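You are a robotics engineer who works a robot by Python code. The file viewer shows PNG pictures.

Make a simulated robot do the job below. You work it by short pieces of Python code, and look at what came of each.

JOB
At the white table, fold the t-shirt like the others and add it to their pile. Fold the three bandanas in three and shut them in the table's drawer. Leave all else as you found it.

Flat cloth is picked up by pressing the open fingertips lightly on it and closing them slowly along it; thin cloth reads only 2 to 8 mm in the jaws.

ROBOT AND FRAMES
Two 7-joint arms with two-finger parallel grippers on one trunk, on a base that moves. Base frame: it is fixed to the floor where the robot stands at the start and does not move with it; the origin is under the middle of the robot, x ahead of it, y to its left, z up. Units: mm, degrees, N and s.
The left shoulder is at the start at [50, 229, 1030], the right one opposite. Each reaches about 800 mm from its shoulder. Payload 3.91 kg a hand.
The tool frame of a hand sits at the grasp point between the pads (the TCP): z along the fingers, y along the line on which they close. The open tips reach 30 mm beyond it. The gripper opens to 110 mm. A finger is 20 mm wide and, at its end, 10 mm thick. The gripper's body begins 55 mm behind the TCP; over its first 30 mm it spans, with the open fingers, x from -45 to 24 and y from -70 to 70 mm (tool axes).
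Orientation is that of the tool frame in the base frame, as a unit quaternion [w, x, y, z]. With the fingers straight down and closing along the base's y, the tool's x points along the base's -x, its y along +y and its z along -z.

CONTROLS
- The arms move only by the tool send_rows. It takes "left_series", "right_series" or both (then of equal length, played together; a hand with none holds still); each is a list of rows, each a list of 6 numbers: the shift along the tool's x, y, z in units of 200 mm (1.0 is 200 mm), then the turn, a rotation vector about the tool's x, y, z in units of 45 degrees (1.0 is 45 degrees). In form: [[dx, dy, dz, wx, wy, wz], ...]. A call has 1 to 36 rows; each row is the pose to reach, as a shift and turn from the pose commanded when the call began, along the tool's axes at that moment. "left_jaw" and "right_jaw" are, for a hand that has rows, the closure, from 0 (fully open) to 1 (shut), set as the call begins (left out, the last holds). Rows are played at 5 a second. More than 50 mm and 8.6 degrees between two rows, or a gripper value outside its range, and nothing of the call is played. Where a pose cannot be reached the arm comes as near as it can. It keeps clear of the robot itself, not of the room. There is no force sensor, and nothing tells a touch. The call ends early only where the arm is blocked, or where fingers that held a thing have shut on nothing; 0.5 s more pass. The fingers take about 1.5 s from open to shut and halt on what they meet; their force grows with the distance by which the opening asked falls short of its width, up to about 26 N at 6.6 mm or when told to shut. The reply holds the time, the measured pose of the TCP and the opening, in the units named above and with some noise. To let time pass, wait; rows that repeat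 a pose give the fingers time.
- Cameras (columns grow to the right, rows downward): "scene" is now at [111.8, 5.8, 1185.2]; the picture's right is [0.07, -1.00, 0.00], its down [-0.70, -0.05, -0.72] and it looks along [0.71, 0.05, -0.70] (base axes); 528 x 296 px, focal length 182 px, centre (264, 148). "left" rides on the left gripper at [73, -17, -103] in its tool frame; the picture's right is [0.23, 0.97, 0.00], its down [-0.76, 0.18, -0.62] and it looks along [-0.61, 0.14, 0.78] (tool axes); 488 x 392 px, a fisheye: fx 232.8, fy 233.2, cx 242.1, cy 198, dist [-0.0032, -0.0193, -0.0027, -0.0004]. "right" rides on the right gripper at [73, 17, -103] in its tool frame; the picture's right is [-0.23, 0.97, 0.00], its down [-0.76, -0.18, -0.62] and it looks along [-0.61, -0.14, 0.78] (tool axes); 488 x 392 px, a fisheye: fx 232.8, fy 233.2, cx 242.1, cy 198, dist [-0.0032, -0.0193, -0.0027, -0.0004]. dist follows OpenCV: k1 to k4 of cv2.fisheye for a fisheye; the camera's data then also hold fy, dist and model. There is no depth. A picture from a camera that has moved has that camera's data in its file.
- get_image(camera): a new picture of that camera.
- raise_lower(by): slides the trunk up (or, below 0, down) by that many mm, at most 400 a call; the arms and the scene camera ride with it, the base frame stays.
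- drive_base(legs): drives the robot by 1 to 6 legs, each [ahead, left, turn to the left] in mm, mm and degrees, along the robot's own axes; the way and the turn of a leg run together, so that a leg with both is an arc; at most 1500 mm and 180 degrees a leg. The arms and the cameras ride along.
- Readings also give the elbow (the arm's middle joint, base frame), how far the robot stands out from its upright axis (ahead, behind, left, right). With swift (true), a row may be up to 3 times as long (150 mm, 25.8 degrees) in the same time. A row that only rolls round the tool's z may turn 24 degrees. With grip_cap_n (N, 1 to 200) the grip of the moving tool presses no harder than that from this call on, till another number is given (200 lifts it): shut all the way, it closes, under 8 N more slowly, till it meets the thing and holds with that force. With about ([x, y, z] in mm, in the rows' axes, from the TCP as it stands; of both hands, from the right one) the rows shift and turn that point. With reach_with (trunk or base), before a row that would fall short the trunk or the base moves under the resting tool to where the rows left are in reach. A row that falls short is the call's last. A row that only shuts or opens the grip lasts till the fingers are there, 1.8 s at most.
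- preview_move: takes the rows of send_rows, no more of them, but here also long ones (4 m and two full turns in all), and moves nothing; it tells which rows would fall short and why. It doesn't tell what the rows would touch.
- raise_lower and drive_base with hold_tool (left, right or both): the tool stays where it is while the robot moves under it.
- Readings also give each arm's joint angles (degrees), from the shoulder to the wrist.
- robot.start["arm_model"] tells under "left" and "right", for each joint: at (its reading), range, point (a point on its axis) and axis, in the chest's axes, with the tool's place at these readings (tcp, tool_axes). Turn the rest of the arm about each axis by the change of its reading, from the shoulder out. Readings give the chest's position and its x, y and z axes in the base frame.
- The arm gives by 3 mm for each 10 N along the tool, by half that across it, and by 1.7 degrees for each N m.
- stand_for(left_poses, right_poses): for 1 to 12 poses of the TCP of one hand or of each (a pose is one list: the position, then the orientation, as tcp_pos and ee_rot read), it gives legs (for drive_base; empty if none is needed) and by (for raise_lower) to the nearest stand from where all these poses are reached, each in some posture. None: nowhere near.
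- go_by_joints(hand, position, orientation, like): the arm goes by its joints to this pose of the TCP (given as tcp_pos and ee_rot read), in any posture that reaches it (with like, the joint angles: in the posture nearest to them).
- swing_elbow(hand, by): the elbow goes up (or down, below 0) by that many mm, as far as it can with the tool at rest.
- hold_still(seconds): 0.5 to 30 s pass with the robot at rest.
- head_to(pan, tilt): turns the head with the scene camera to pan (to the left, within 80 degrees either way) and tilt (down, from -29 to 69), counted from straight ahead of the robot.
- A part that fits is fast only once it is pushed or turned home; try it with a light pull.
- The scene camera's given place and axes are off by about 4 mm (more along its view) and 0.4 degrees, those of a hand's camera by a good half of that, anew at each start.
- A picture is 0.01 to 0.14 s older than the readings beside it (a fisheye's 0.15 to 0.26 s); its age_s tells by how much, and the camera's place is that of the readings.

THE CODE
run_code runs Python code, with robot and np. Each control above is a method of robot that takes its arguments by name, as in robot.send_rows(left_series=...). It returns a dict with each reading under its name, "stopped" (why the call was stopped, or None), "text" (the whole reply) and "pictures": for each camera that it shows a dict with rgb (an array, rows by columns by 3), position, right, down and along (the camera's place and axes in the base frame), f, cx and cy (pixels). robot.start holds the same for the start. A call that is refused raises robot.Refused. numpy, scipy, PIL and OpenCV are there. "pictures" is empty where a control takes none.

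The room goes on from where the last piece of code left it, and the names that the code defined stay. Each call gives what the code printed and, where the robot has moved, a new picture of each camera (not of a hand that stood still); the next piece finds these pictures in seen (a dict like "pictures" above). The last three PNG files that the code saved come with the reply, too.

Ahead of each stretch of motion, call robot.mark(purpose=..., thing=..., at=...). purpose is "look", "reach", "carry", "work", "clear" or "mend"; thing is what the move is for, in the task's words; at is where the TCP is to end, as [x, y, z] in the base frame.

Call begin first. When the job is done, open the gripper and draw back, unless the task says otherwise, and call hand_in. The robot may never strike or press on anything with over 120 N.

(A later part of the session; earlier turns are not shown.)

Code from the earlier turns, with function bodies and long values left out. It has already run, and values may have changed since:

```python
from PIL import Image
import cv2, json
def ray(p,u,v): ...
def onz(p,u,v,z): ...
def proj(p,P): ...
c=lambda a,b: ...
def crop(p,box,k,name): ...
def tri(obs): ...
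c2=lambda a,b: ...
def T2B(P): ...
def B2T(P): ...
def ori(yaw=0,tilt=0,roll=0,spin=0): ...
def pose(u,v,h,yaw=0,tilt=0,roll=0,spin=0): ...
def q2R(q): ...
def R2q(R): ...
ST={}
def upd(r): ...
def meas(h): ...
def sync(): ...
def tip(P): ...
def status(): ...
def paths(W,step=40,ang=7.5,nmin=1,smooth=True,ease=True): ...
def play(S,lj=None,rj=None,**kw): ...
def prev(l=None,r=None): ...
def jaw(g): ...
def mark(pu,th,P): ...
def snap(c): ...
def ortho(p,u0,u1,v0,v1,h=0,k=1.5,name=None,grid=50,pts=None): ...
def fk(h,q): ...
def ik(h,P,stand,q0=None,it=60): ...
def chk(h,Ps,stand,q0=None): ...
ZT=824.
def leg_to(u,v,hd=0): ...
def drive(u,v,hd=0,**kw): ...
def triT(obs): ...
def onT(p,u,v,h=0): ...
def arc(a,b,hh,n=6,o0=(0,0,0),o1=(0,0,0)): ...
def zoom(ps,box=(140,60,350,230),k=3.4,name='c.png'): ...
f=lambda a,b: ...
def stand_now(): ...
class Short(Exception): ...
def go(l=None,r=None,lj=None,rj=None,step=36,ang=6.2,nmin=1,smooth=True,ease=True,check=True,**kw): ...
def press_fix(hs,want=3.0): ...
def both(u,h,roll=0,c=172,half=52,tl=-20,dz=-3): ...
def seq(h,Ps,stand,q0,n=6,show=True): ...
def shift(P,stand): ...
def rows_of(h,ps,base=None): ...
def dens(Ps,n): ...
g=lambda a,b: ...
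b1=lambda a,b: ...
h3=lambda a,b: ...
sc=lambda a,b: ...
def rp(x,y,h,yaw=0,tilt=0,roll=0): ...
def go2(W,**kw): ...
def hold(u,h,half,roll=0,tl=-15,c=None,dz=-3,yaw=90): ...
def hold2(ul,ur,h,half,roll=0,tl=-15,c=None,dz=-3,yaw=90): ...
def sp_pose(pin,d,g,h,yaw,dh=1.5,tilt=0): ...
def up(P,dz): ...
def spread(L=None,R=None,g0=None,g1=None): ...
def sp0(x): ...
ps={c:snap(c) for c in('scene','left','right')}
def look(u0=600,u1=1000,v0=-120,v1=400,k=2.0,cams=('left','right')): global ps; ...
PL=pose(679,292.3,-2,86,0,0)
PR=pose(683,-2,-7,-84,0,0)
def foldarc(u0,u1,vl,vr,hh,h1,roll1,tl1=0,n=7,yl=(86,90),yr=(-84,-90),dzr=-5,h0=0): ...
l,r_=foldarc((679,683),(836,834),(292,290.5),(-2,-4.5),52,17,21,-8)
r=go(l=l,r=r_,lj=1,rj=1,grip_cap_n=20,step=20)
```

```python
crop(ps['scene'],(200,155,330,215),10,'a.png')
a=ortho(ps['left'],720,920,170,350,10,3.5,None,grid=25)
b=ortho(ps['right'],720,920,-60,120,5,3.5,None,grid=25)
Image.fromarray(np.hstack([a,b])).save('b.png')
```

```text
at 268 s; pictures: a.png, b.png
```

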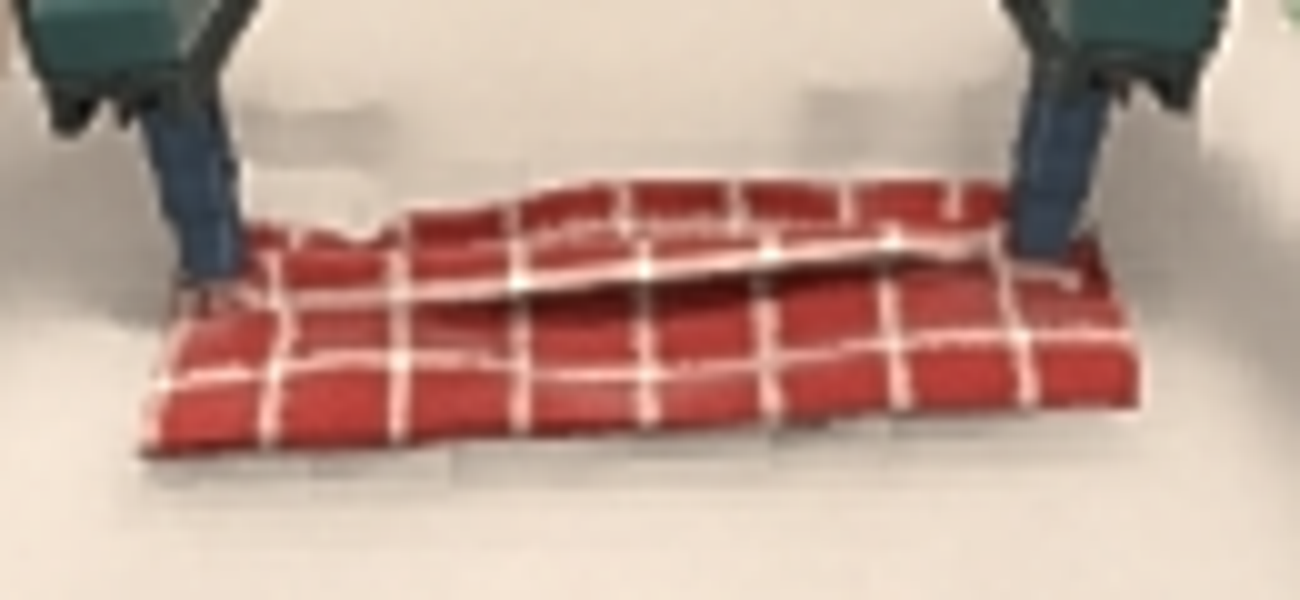

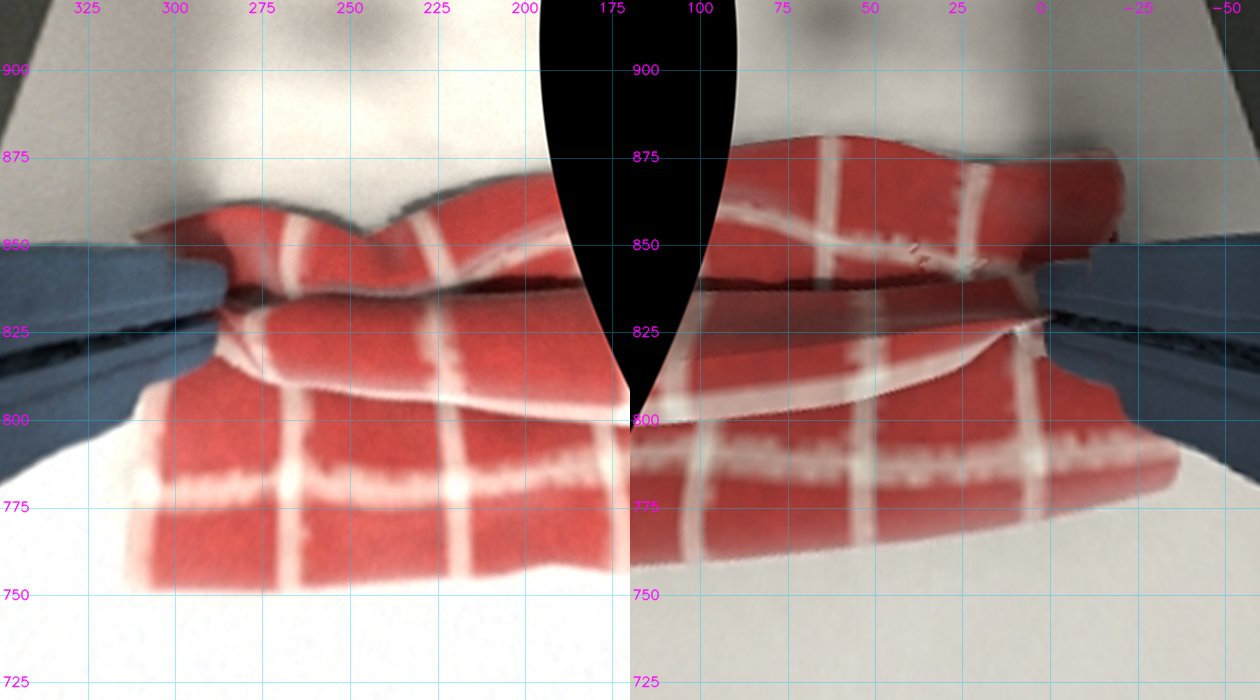

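```python
l=[pose(836,290.5,15,90,-8,6),pose(852,291,14,90,-8,-3),pose(888,292,14,90,-8,-6)]
r_=[pose(836,-4.5,10,-90,-8,-6),pose(856,-5,9,-90,-8,3),pose(896,-6,9,-90,-8,6)]
mark('work','red bandana: lay the hem flat',l[-1])
r=go(l=l,r=r_,lj=jaw(26),rj=jaw(26),grip_cap_n=200,step=12,ang=5)
status();look()
```

```text
left tip [887.9 291.2  14.3] cmd [888. 292.  14.] dang 0.2 gap 25.8 q [73, 26, -90, 63, -98, 67, -53] elb [624. 485. 306.]
right tip [895.7  -6.8   7.9] cmd [896.  -6.   9.] dang 0.1 gap 25.8 q [83, 21, -112, 58, -80, 56, -54] elb [ 642. -187.  346.]
base [301. 137.] hd -0.1 chest z 1215.7 t 269.8 stopped None
at 270 s; pictures: scene, right, left, a.png, b.png
```

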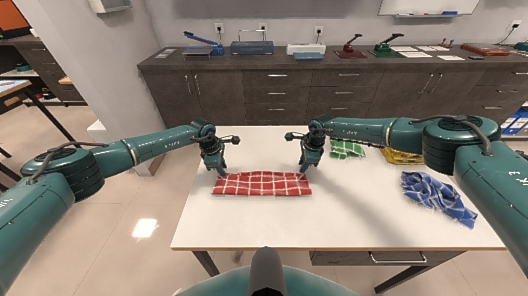

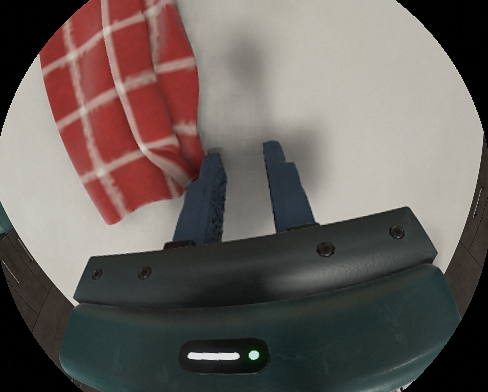

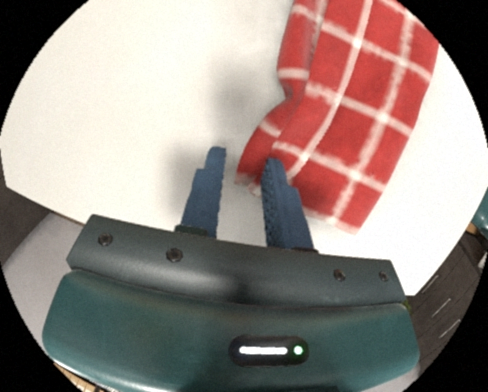

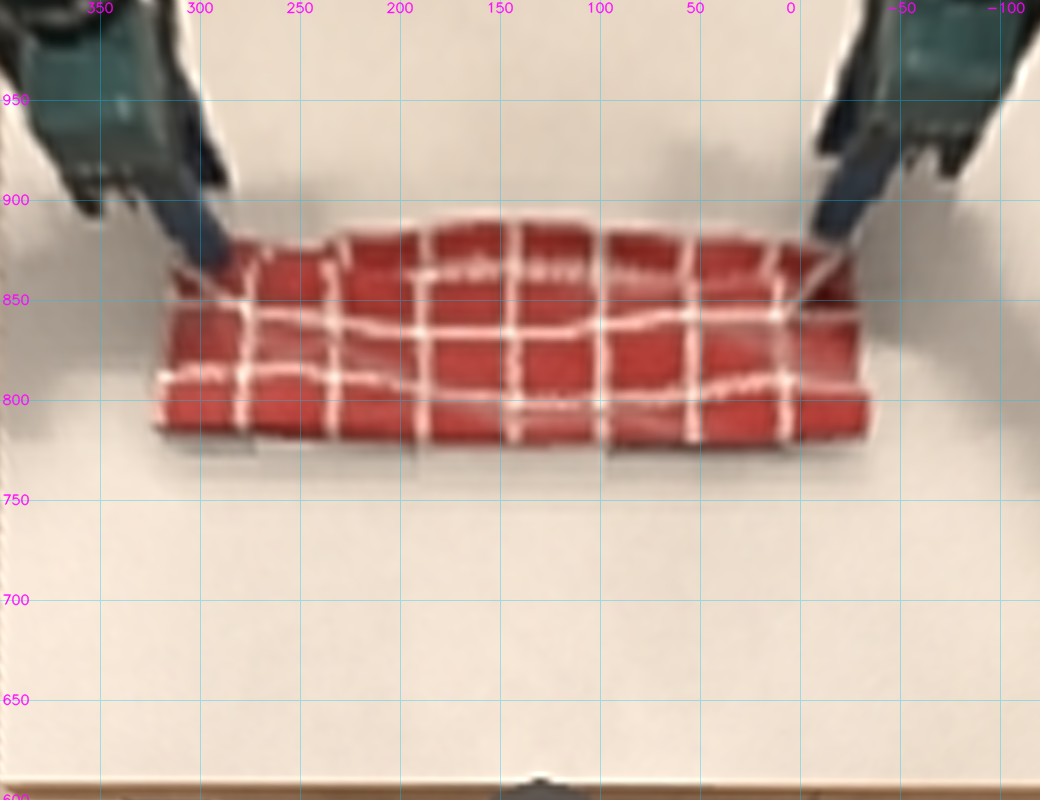

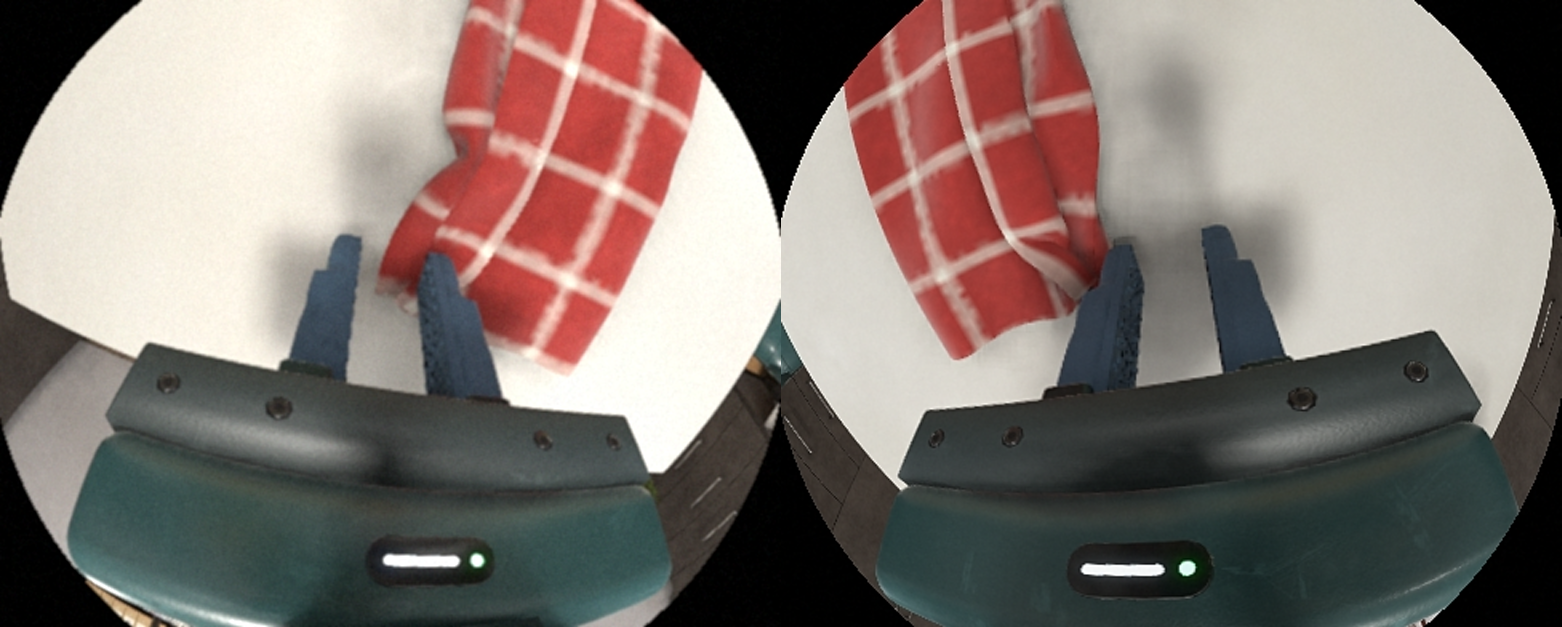

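```python
crop(ps['scene'],(200,155,330,215),10,'a.png')
a=cv2.resize(ps['left']['rgb'][0:260,190:460],None,fx=2.8,fy=2.8,interpolation=cv2.INTER_CUBIC)
b=cv2.resize(ps['right']['rgb'][0:260,20:290],None,fx=2.8,fy=2.8,interpolation=cv2.INTER_CUBIC)
Image.fromarray(np.hstack([a,b])).save('b.png')
# hem crossings: scene vs hand cameras
S_=lambda x,y:(ps['scene'],200+x/10-0.5,155+y/10-0.5)
Lp=lambda x,y:(ps['left'],x/1.6,y/1.6);Rp=lambda x,y:(ps['right'],(x-781)/1.6,y/1.6)
def so(u,v): 
    q=proj(ps['scene'],T2B([u,v,ZT]));return (ps['scene'],q[0],q[1])
for nm,o in dict(L1=[Lp(487,252),so(844,277)],L2=[Lp(542,160),so(839,233)],L3=[Lp(572,67),so(834,188)],R1=[Rp(1012,239),so(843,10)],R2=[Rp(974,146),so(843,54)],R3=[Rp(952,48),so(838,99)],
   Lg1=[Lp(570,280),so(815,279)],Lg2=[Lp(614,188),so(811,233)],Lg3=[Lp(646,99),so(803,188)],Rg1=[Rp(943,277),so(810,7)],Rg2=[Rp(915,178),so(802,54)]).items(): print(nm,triT(o))
```

```text
L1 (array([845.6, 279.9,  -1.4]), [2.5, 2.5])
L2 (array([837. , 233.7,   2.3]), [1.1, 1.1])
L3 (array([834.7, 188.3,  -1. ]), [0.2, 0.2])
R1 (array([835.8,  15.7,   8.7]), [3.6, 3.6])
R2 (array([834.8,  58.4,  11.3]), [2.9, 2.9])
R3 (array([834.5, 103.3,   7.6]), [4.3, 4.3])
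Lg1 (array([807.5, 277.8,  10.8]), [1.6, 1.6])
Lg2 (array([803.7, 232.2,   9.9]), [1.0, 1.0])
Lg3 (array([798.7, 186.9,   6.4]), [0.5, 0.5])
Rg1 (array([799.5,  12.9,  14. ]), [2.6, 2.6])
Rg2 (array([799.,  58.,   5.]), [3.4, 3.4])
at 270 s; pictures: a.png, b.png
```

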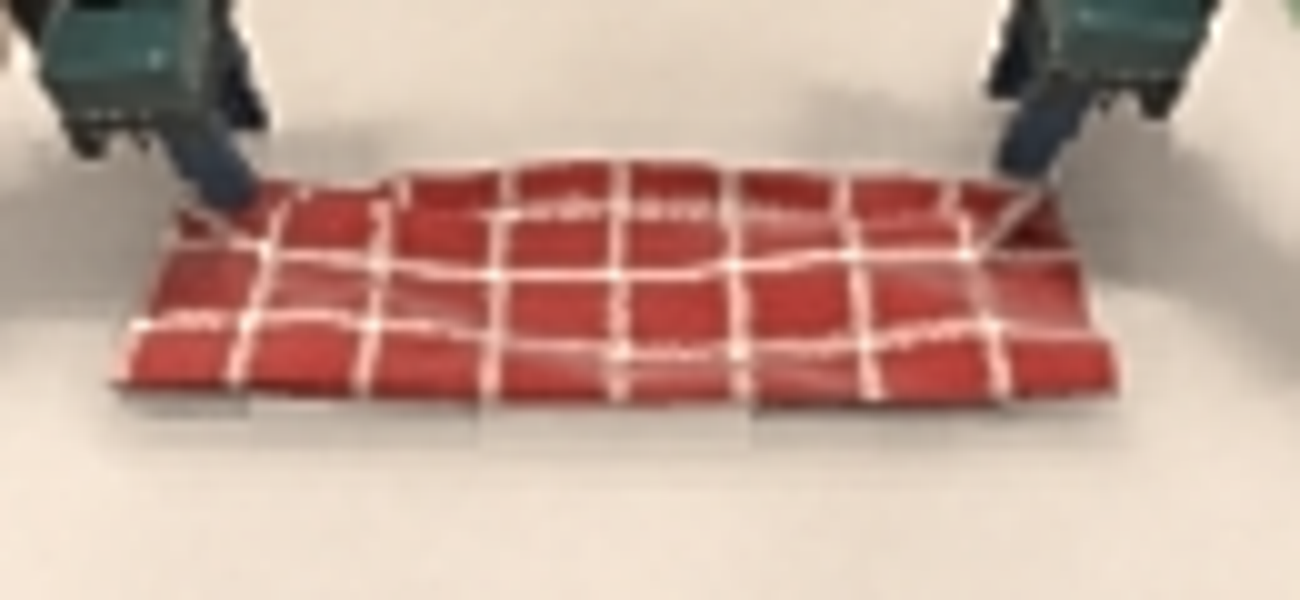

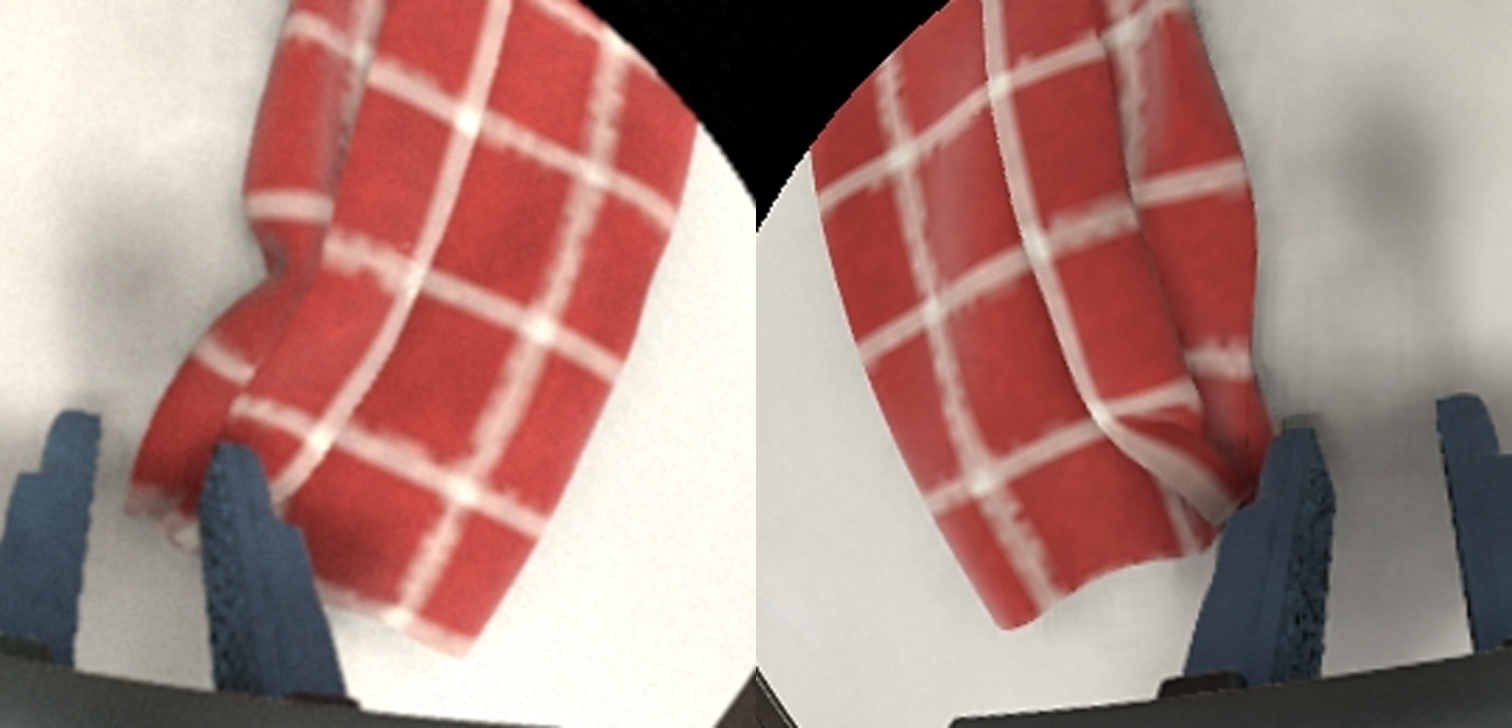

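```python
l=[pose(888,296,38,90,-8,-3),pose(866,303,48,90,-8,0)]
r_=[pose(894,-9,34,-90,-8,3),pose(862,-14,44,-90,-8,0)]
mark('mend','red bandana: hem corners',l[-1])
p0=dict(ps)
r=go(l=l,r=r_,step=22)
status();look()
a=cv2.resize(ps['left']['rgb'][20:230,140:380],None,fx=3.2,fy=3.2,interpolation=cv2.INTER_CUBIC)
b=cv2.resize(ps['right']['rgb'][20:230,100:340],None,fx=3.2,fy=3.2,interpolation=cv2.INTER_CUBIC)
Image.fromarray(np.hstack([a,b])).save('b.png')
crop(ps['scene'],(200,155,330,215),10,'c.png')
```

```text
left tip [865.8 303.   47.7] cmd [866. 303.  48.] dang 0.2 gap 25.7 q [76, 30, -89, 67, -93, 75, -53] elb [621. 499. 322.]
right tip [861.1 -14.8  43.5] cmd [862. -14.  44.] dang 0.2 gap 25.8 q [87, 26, -111, 67, -77, 64, -52] elb [ 635. -212.  369.]
base [301. 137.] hd -0.1 chest z 1215.7 t 271.1 stopped None
at 271 s; pictures: scene, right, left, a.png, b.png, c.png
```

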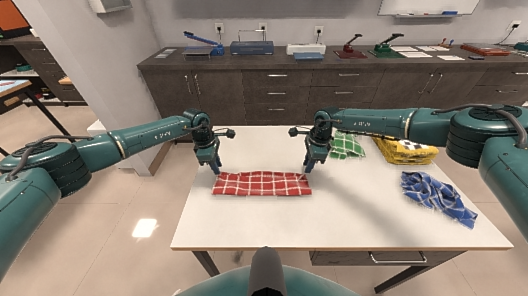

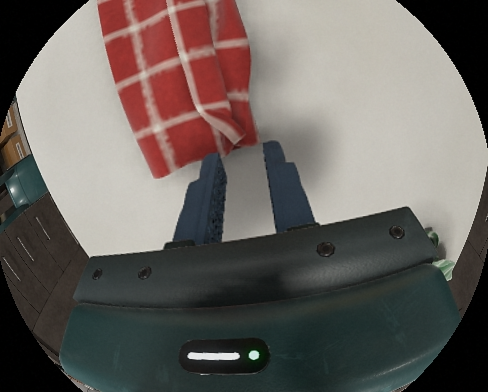

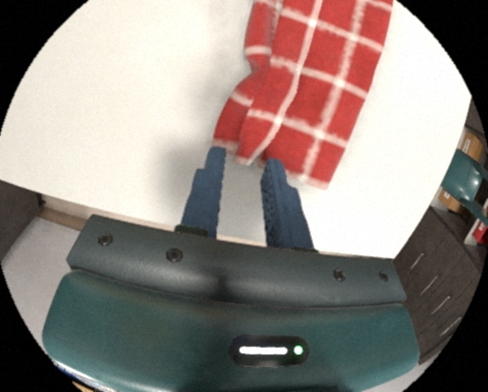

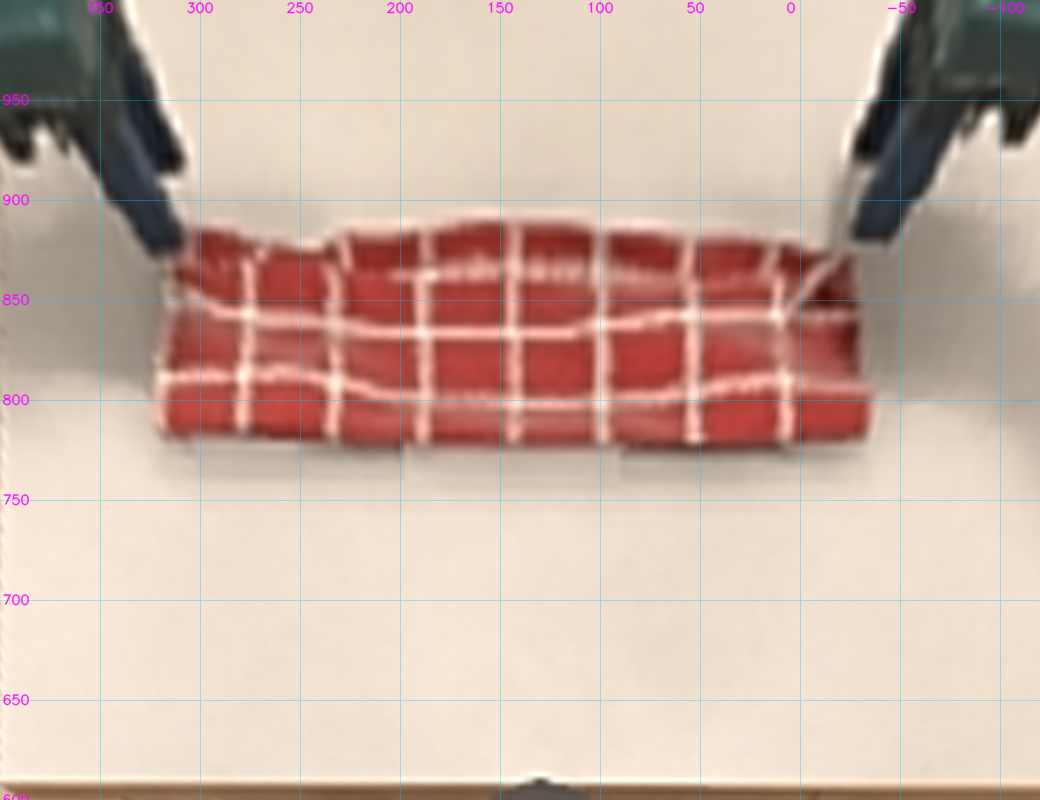

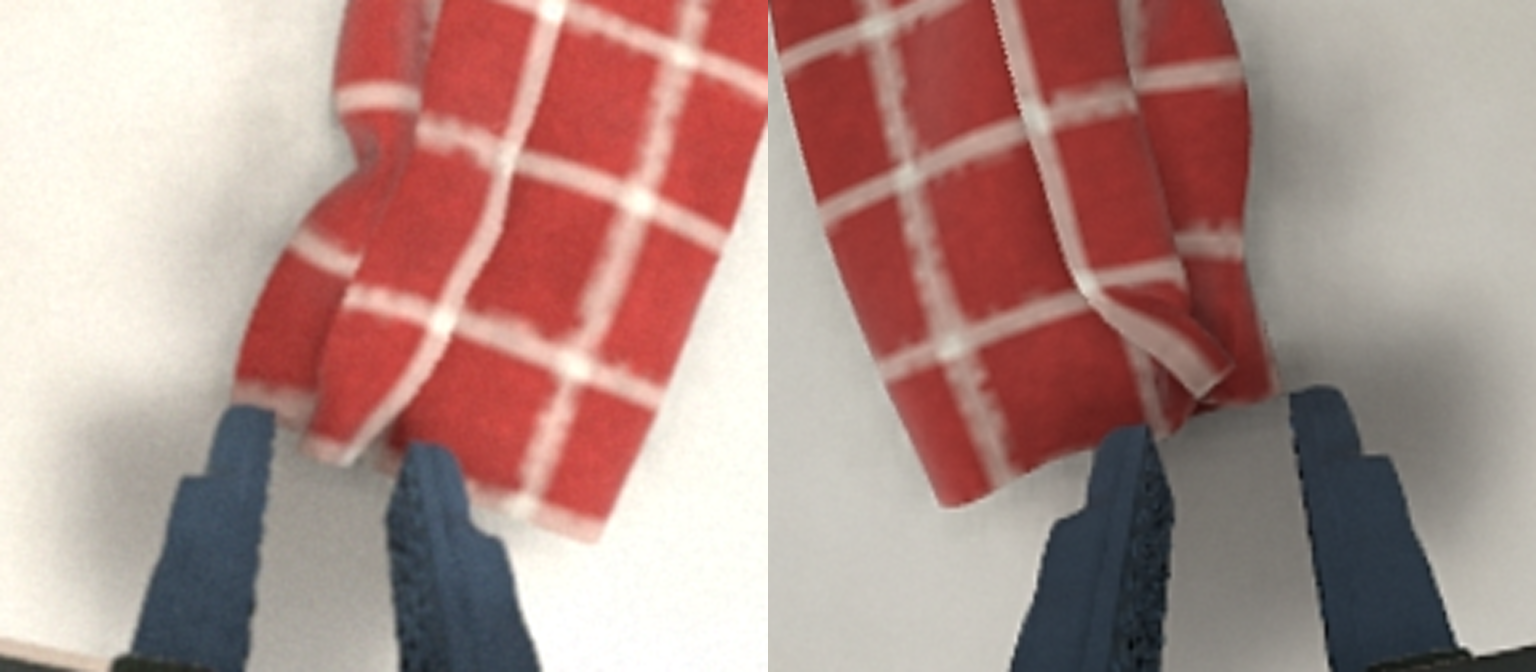

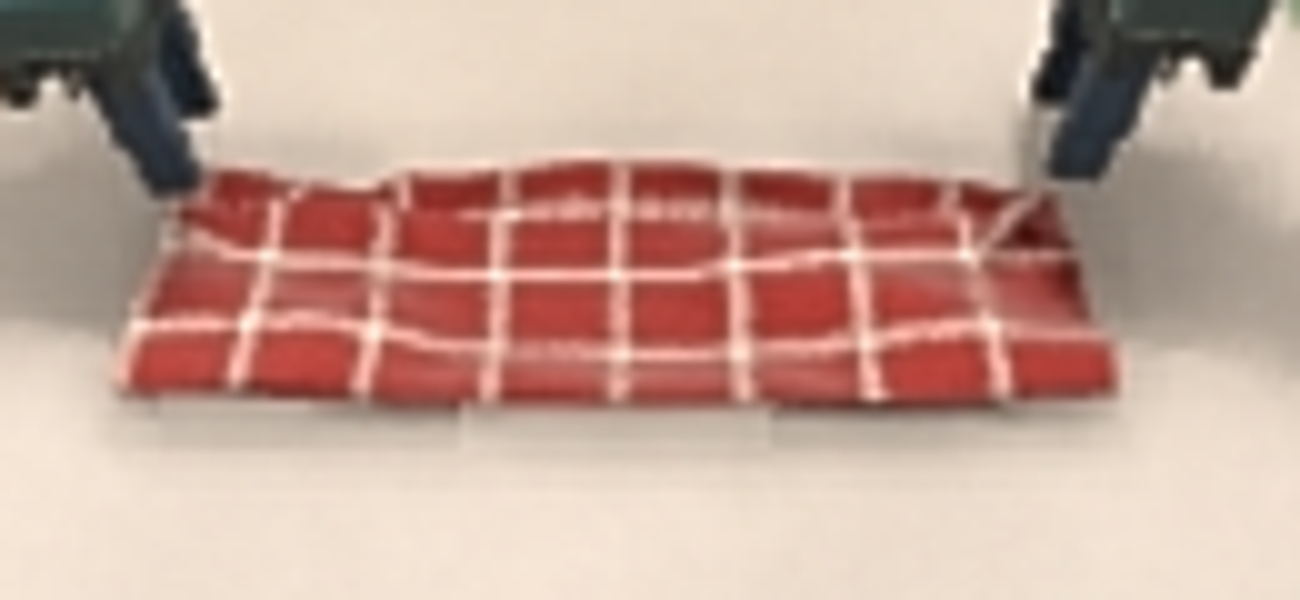

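```python
Lz=lambda x,y:(ps['left'],140+(x+.5)/3.2-.5,20+(y+.5)/3.2-.5);Rz=lambda x,y:(ps['right'],100+(x-768+.5)/3.2-.5,20+(y+.5)/3.2-.5)
S_=lambda x,y:(ps['scene'],200+x/10-0.5,155+y/10-0.5)
print('Ltip',triT([Lz(347,464),S_(182,228)]),'Rtip',triT([Rz(1203,394),S_(1032,197)]))
Lo=lambda x,y:(p0['left'],190+(x+.5)/2.8-.5,(y+.5)/2.8-.5);Ro=lambda x,y:(p0['right'],20+(x-756+.5)/2.8-.5,(y+.5)/2.8-.5)
print('Rtip2',triT([Rz(1203,394),Ro(1222,524)]))
print('R1',triT([Rz(1086,283),Ro(1098,408)]),triT([Rz(1086,283),S_(970,256)]))
print('Rg1',triT([Rz(951,346),Ro(984,480)]),'Rg2',triT([Rz(906,176),Ro(936,311)]))
print('L1',triT([Lz(442,321),Lo(319,441)]),triT([Lz(442,321),S_(268,258)]))
print('Lg1',triT([Lz(575,365),Lo(464,491)]),'Lg2',triT([Lz(639,202),Lo(541,330)]))
for h in(0,5,10,15,20,25):print(h,onT(*Lz(347,464),h),onT(*Lz(442,321),h),'|',onT(*Rz(1203,394),h),onT(*Rz(1086,283),h))
```

```text
Ltip (array([855.5, 315.9,   4. ]), [6.0, 6.0]) Rtip (array([856.4, -11.3,  16.8]), [1.2, 1.2])
Rtip2 (array([856.9, -10.1,  18. ]), [0.5, 0.5])
R1 (array([833.7,  21.6,   4.3]), [0.2, 0.2]) (array([834.5,  17.6,   9.9]), [4.3, 4.3])
Rg1 (array([795.3,  15.8,   6.8]), [0.4, 0.4]) Rg2 (array([791.2,  63.9,  -7.6]), [1.0, 1.0])
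L1 (array([843.9, 280.2,   1.5]), [3.3, 3.3]) (array([841.1, 277.2,   1.4]), [1.7, 1.7])
Lg1 (array([805. , 280.3,   6.8]), [0.9, 0.9]) Lg2 (array([800.3, 232.8,   3.9]), [0.6, 0.6])
0 [855.  323.9   0. ] [840.6 279.1   0. ] | [854.2 -14.8   0. ] [832.7  20.9   0. ]
5 [855.8 322.    5. ] [841.7 278.3   5. ] | [854.9 -13.4   5. ] [833.9  21.4   5. ]
10 [856.5 320.   10. ] [842.9 277.5  10. ] | [855.6 -12.   10. ] [835.2  21.9  10. ]
15 [857.3 318.   15. ] [844.  276.8  15. ] | [856.2 -10.6  15. ] [836.4  22.3  15. ]
20 [858. 316.  20.] [845.1 276.   20. ] | [856.9  -9.1  20. ] [837.7  22.8  20. ]
25 [858.8 314.1  25. ] [846.3 275.2  25. ] | [857.5  -7.7  25. ] [838.9  23.3  25. ]
at 271 s; pictures: none, as the robot has not moved
```

```python
PL=pose(858,311,10,74,-4,0);PR=pose(853,-6,6,-64,-4,0)
mark('mend','red bandana: hem corners',PL)
r=go(l=[up(PL,20),PL],r=[up(PR,20),PR],step=[25,12])
status();look()
def zz(k=3.2):
    a=cv2.resize(ps['left']['rgb'][20:230,140:380],None,fx=k,fy=k,interpolation=cv2.INTER_CUBIC)
    b=cv2.resize(ps['right']['rgb'][20:230,100:340],None,fx=k,fy=k,interpolation=cv2.INTER_CUBIC)
    Image.fromarray(np.hstack([a,b])).save('b.png')
zz()
```

```text
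left tip [857.9 310.8   9.3] cmd [858. 311.  10.] dang 0.4 gap 25.7 q [74, 27, -93, 64, -95, 73, -69] elb [624. 488. 312.]
right tip [852.5  -6.3   5.4] cmd [853.  -6.   6.] dang 0.3 gap 25.8 q [84, 21, -113, 63, -79, 64, -76] elb [ 643. -186.  350.]
base [301. 137.] hd -0.1 chest z 1215.8 t 272.8 stopped None
at 273 s; pictures: scene, right, left, a.png, b.png
```

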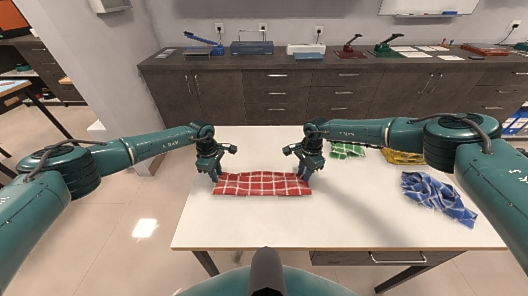

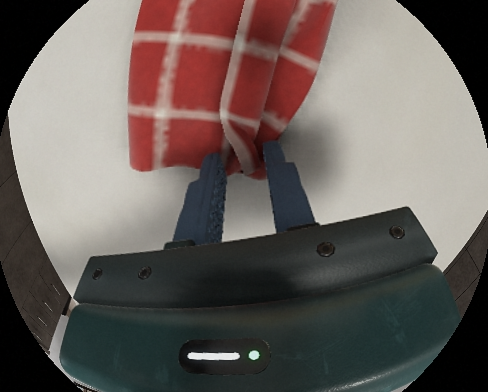

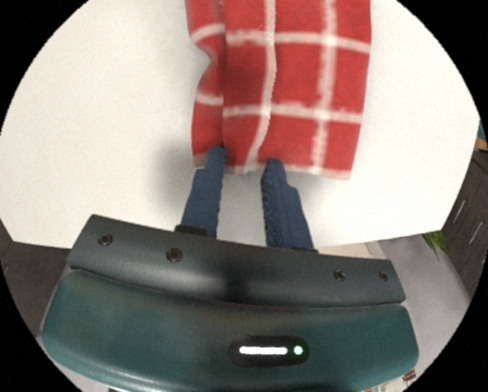

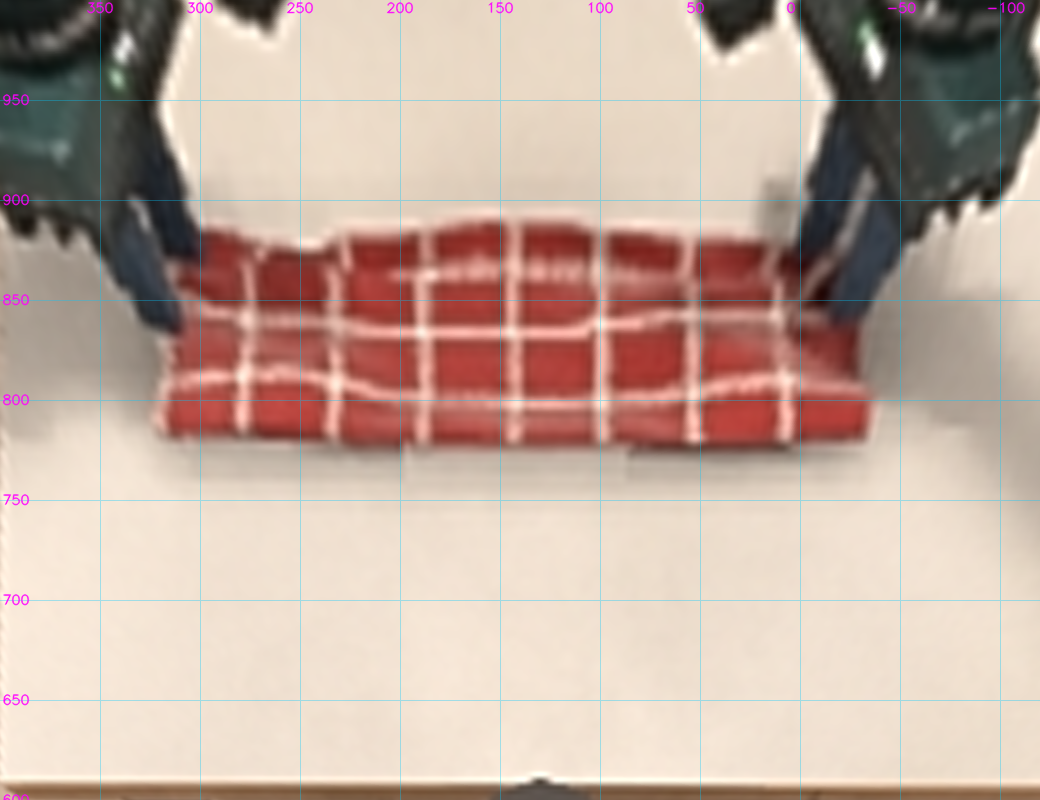

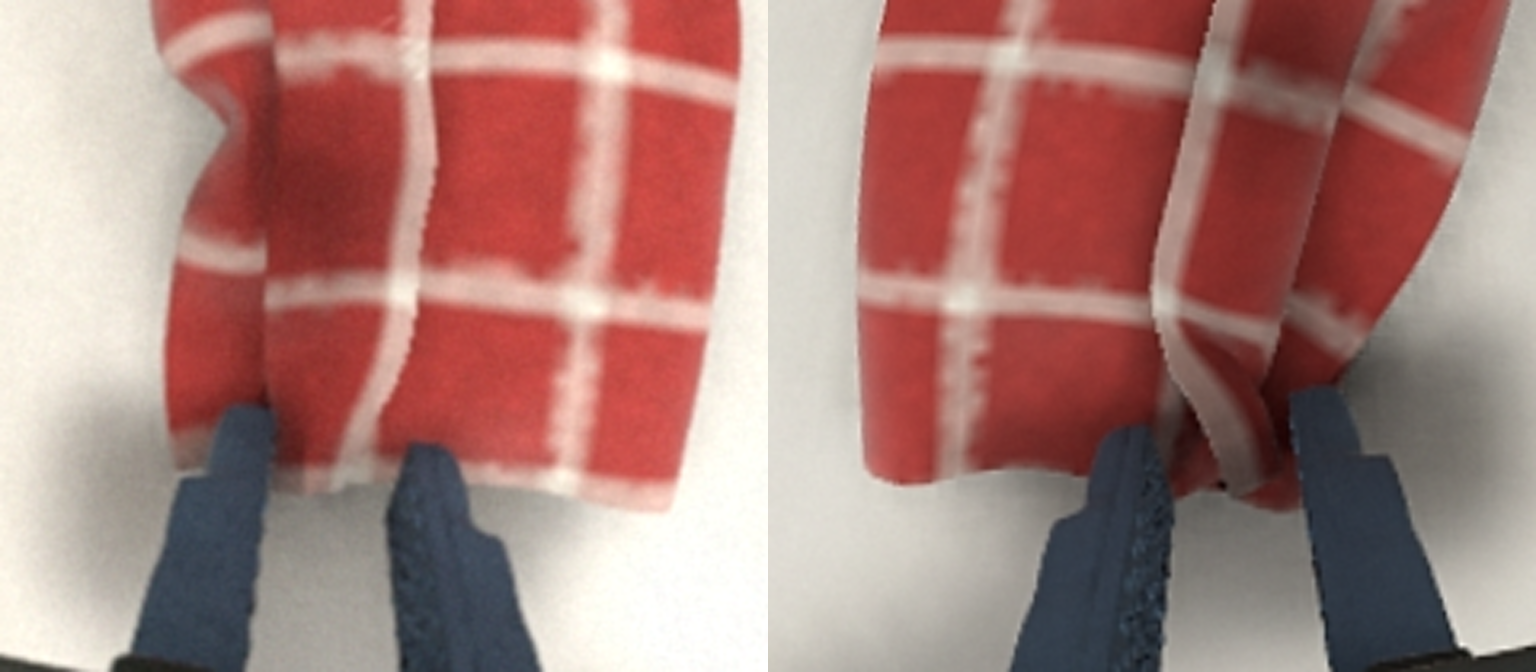

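```python
for h in(0,5,10,15,20,25):print(h,onT(*Lz(340,487),h),onT(*Lz(402,290),h),'|',onT(*Rz(1232,492),h))
for nm in('left','right'):
    m=meas(nm);g=ST[nm+'_finger_gap']
    for sx in(-10,10):
        for sy in(-g/2,g/2):
            q=proj(ps[nm],m[0]+m[1]@[sx,sy,30]);x0=140 if nm=='left' else 100
            print(nm,sx,round(sy),((q[0]-x0)*3.2+(0 if nm=='left' else 768)).round(),((q[1]-20)*3.2).round())
```

```text
0 [856.6 324.6   0. ] [842.3 280.4   0. ] | [857.2 -18.3   0. ]
5 [856.7 321.9   5. ] [842.8 279.2   5. ] | [856.6 -15.6   5. ]
10 [856.7 319.2  10. ] [843.4 278.   10. ] | [856. -13.  10.]
15 [856.8 316.5  15. ] [843.9 276.8  15. ] | [855.4 -10.3  15. ]
20 [856.8 313.7  20. ] [844.5 275.6  20. ] | [854.8  -7.6  20. ]
25 [856.9 311.   25. ] [845.  274.4  25. ] | [854.3  -5.   25. ]
left -10 -13 260.0 477.0
left -10 13 379.0 501.0
left 10 -13 279.0 392.0
left 10 13 405.0 419.0
right -10 -13 1174.0 501.0
right -10 13 1293.0 477.0
right 10 -13 1147.0 419.0
right 10 13 1274.0 392.0
at 273 s; pictures: none, as the robot has not moved
```

```python
PL=pose(859,312,5.8,74,-4,0);PR=pose(854,-6,5,-64,-4,0)
r=go(l=[PL],r=[PR],lj=1,rj=1,grip_cap_n=12,nmin=1,check=False)
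r=go(l=[PL],r=[PR],lj=1,rj=1,grip_cap_n=12,nmin=1,check=False) if ST['left_finger_gap']>6 else r
status();look();zz()
```

```text
left tip [859.9 311.4   8. ] cmd [859.  312.    5.8] dang 0.4 gap 3.0 q [74, 27, -93, 63, -95, 73, -69] elb [623. 488. 311.]
right tip [853.5  -6.1   4.6] cmd [854.  -6.   5.] dang 0.1 gap 2.2 q [83, 20, -113, 62, -79, 64, -76] elb [ 643. -185.  349.]
base [301. 137.] hd -0.1 chest z 1215.8 t 274.8 stopped None
at 275 s; pictures: scene, right, left, a.png, b.png
```

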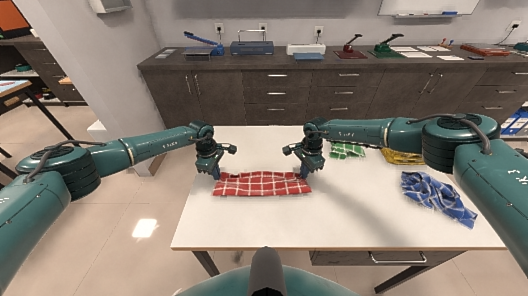

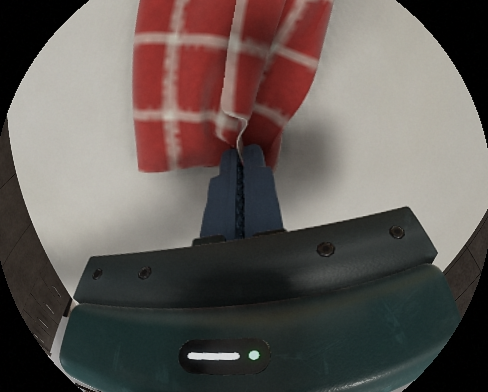

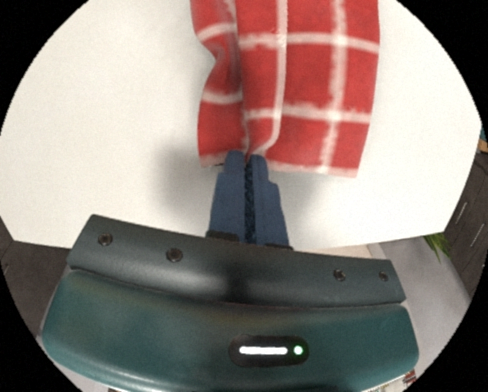

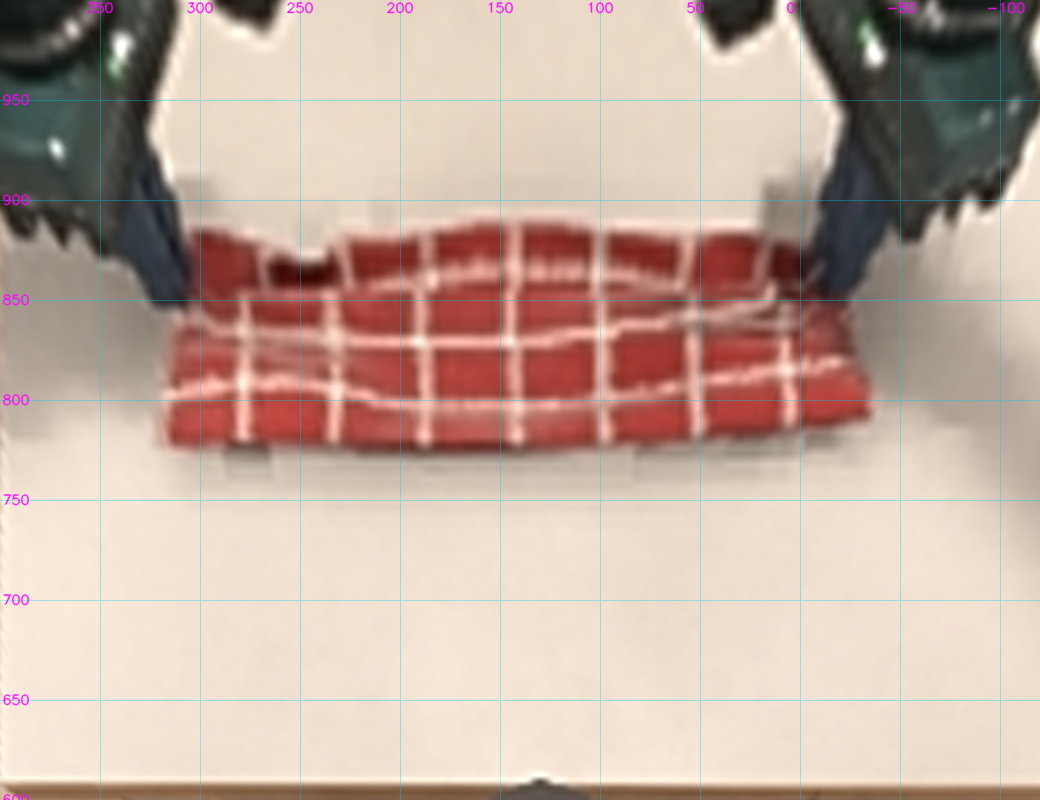

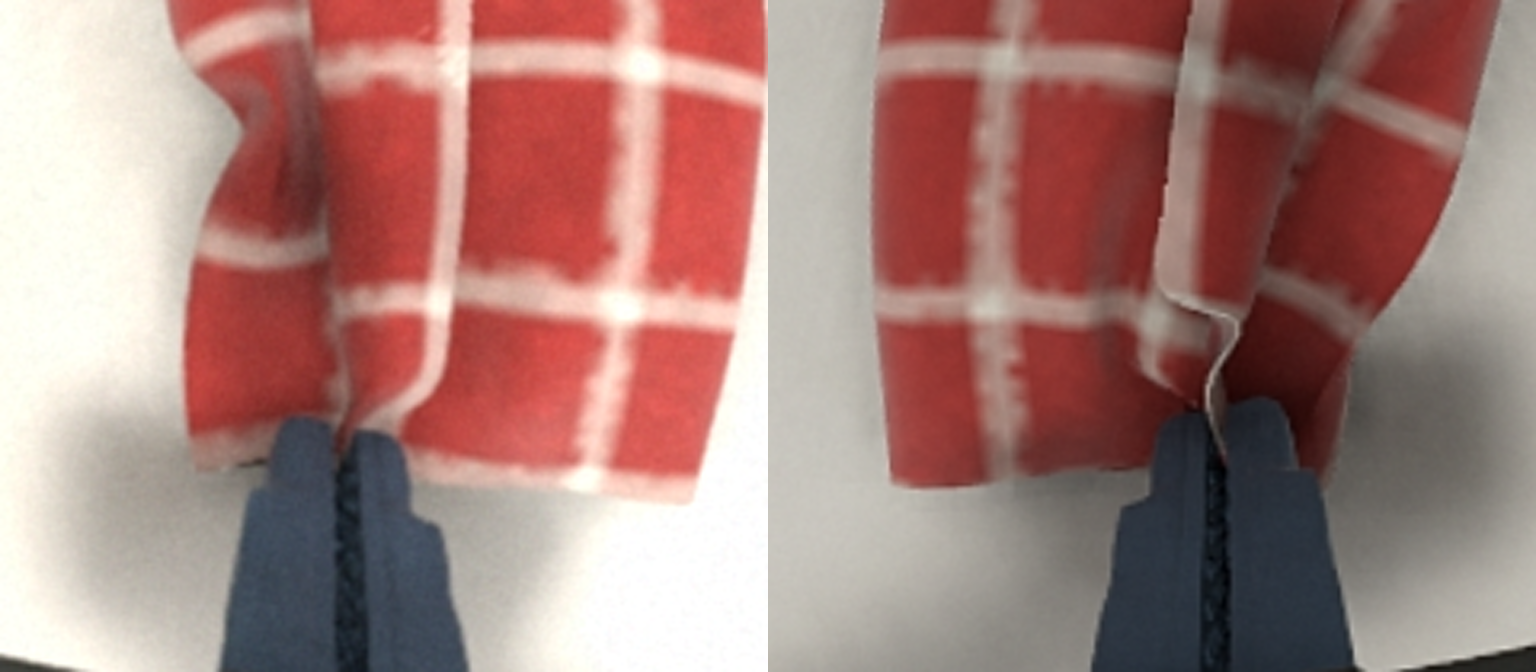

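```python
l=[pose(853,313,26,84,-6,4),pose(848,315,40,90,-8,10)]
r_=[pose(852,-10,24,-78,-6,-4),pose(852,-15,40,-90,-8,-10)]
mark('mend','red bandana: unfold the hem',l[-1])
r=go(l=l,r=r_,lj=1,rj=1,grip_cap_n=15,step=14,ang=5.5)
status();look();zz()
crop(ps['scene'],(200,150,330,210),10,'c.png')
```

```text
left tip [847.8 314.1  40.4] cmd [848. 315.  40.] dang 0.3 gap 1.9 q [75, 26, -89, 58, -86, 82, -61] elb [628. 485. 319.]
right tip [851.1 -14.8  39.7] cmd [852. -15.  40.] dang 0.3 gap 2.2 q [84, 21, -109, 55, -69, 74, -61] elb [ 644. -186.  356.]
base [301. 137.] hd -0.1 chest z 1215.7 t 276.2 stopped None
at 276 s; pictures: scene, right, left, a.png, b.png, c.png
```

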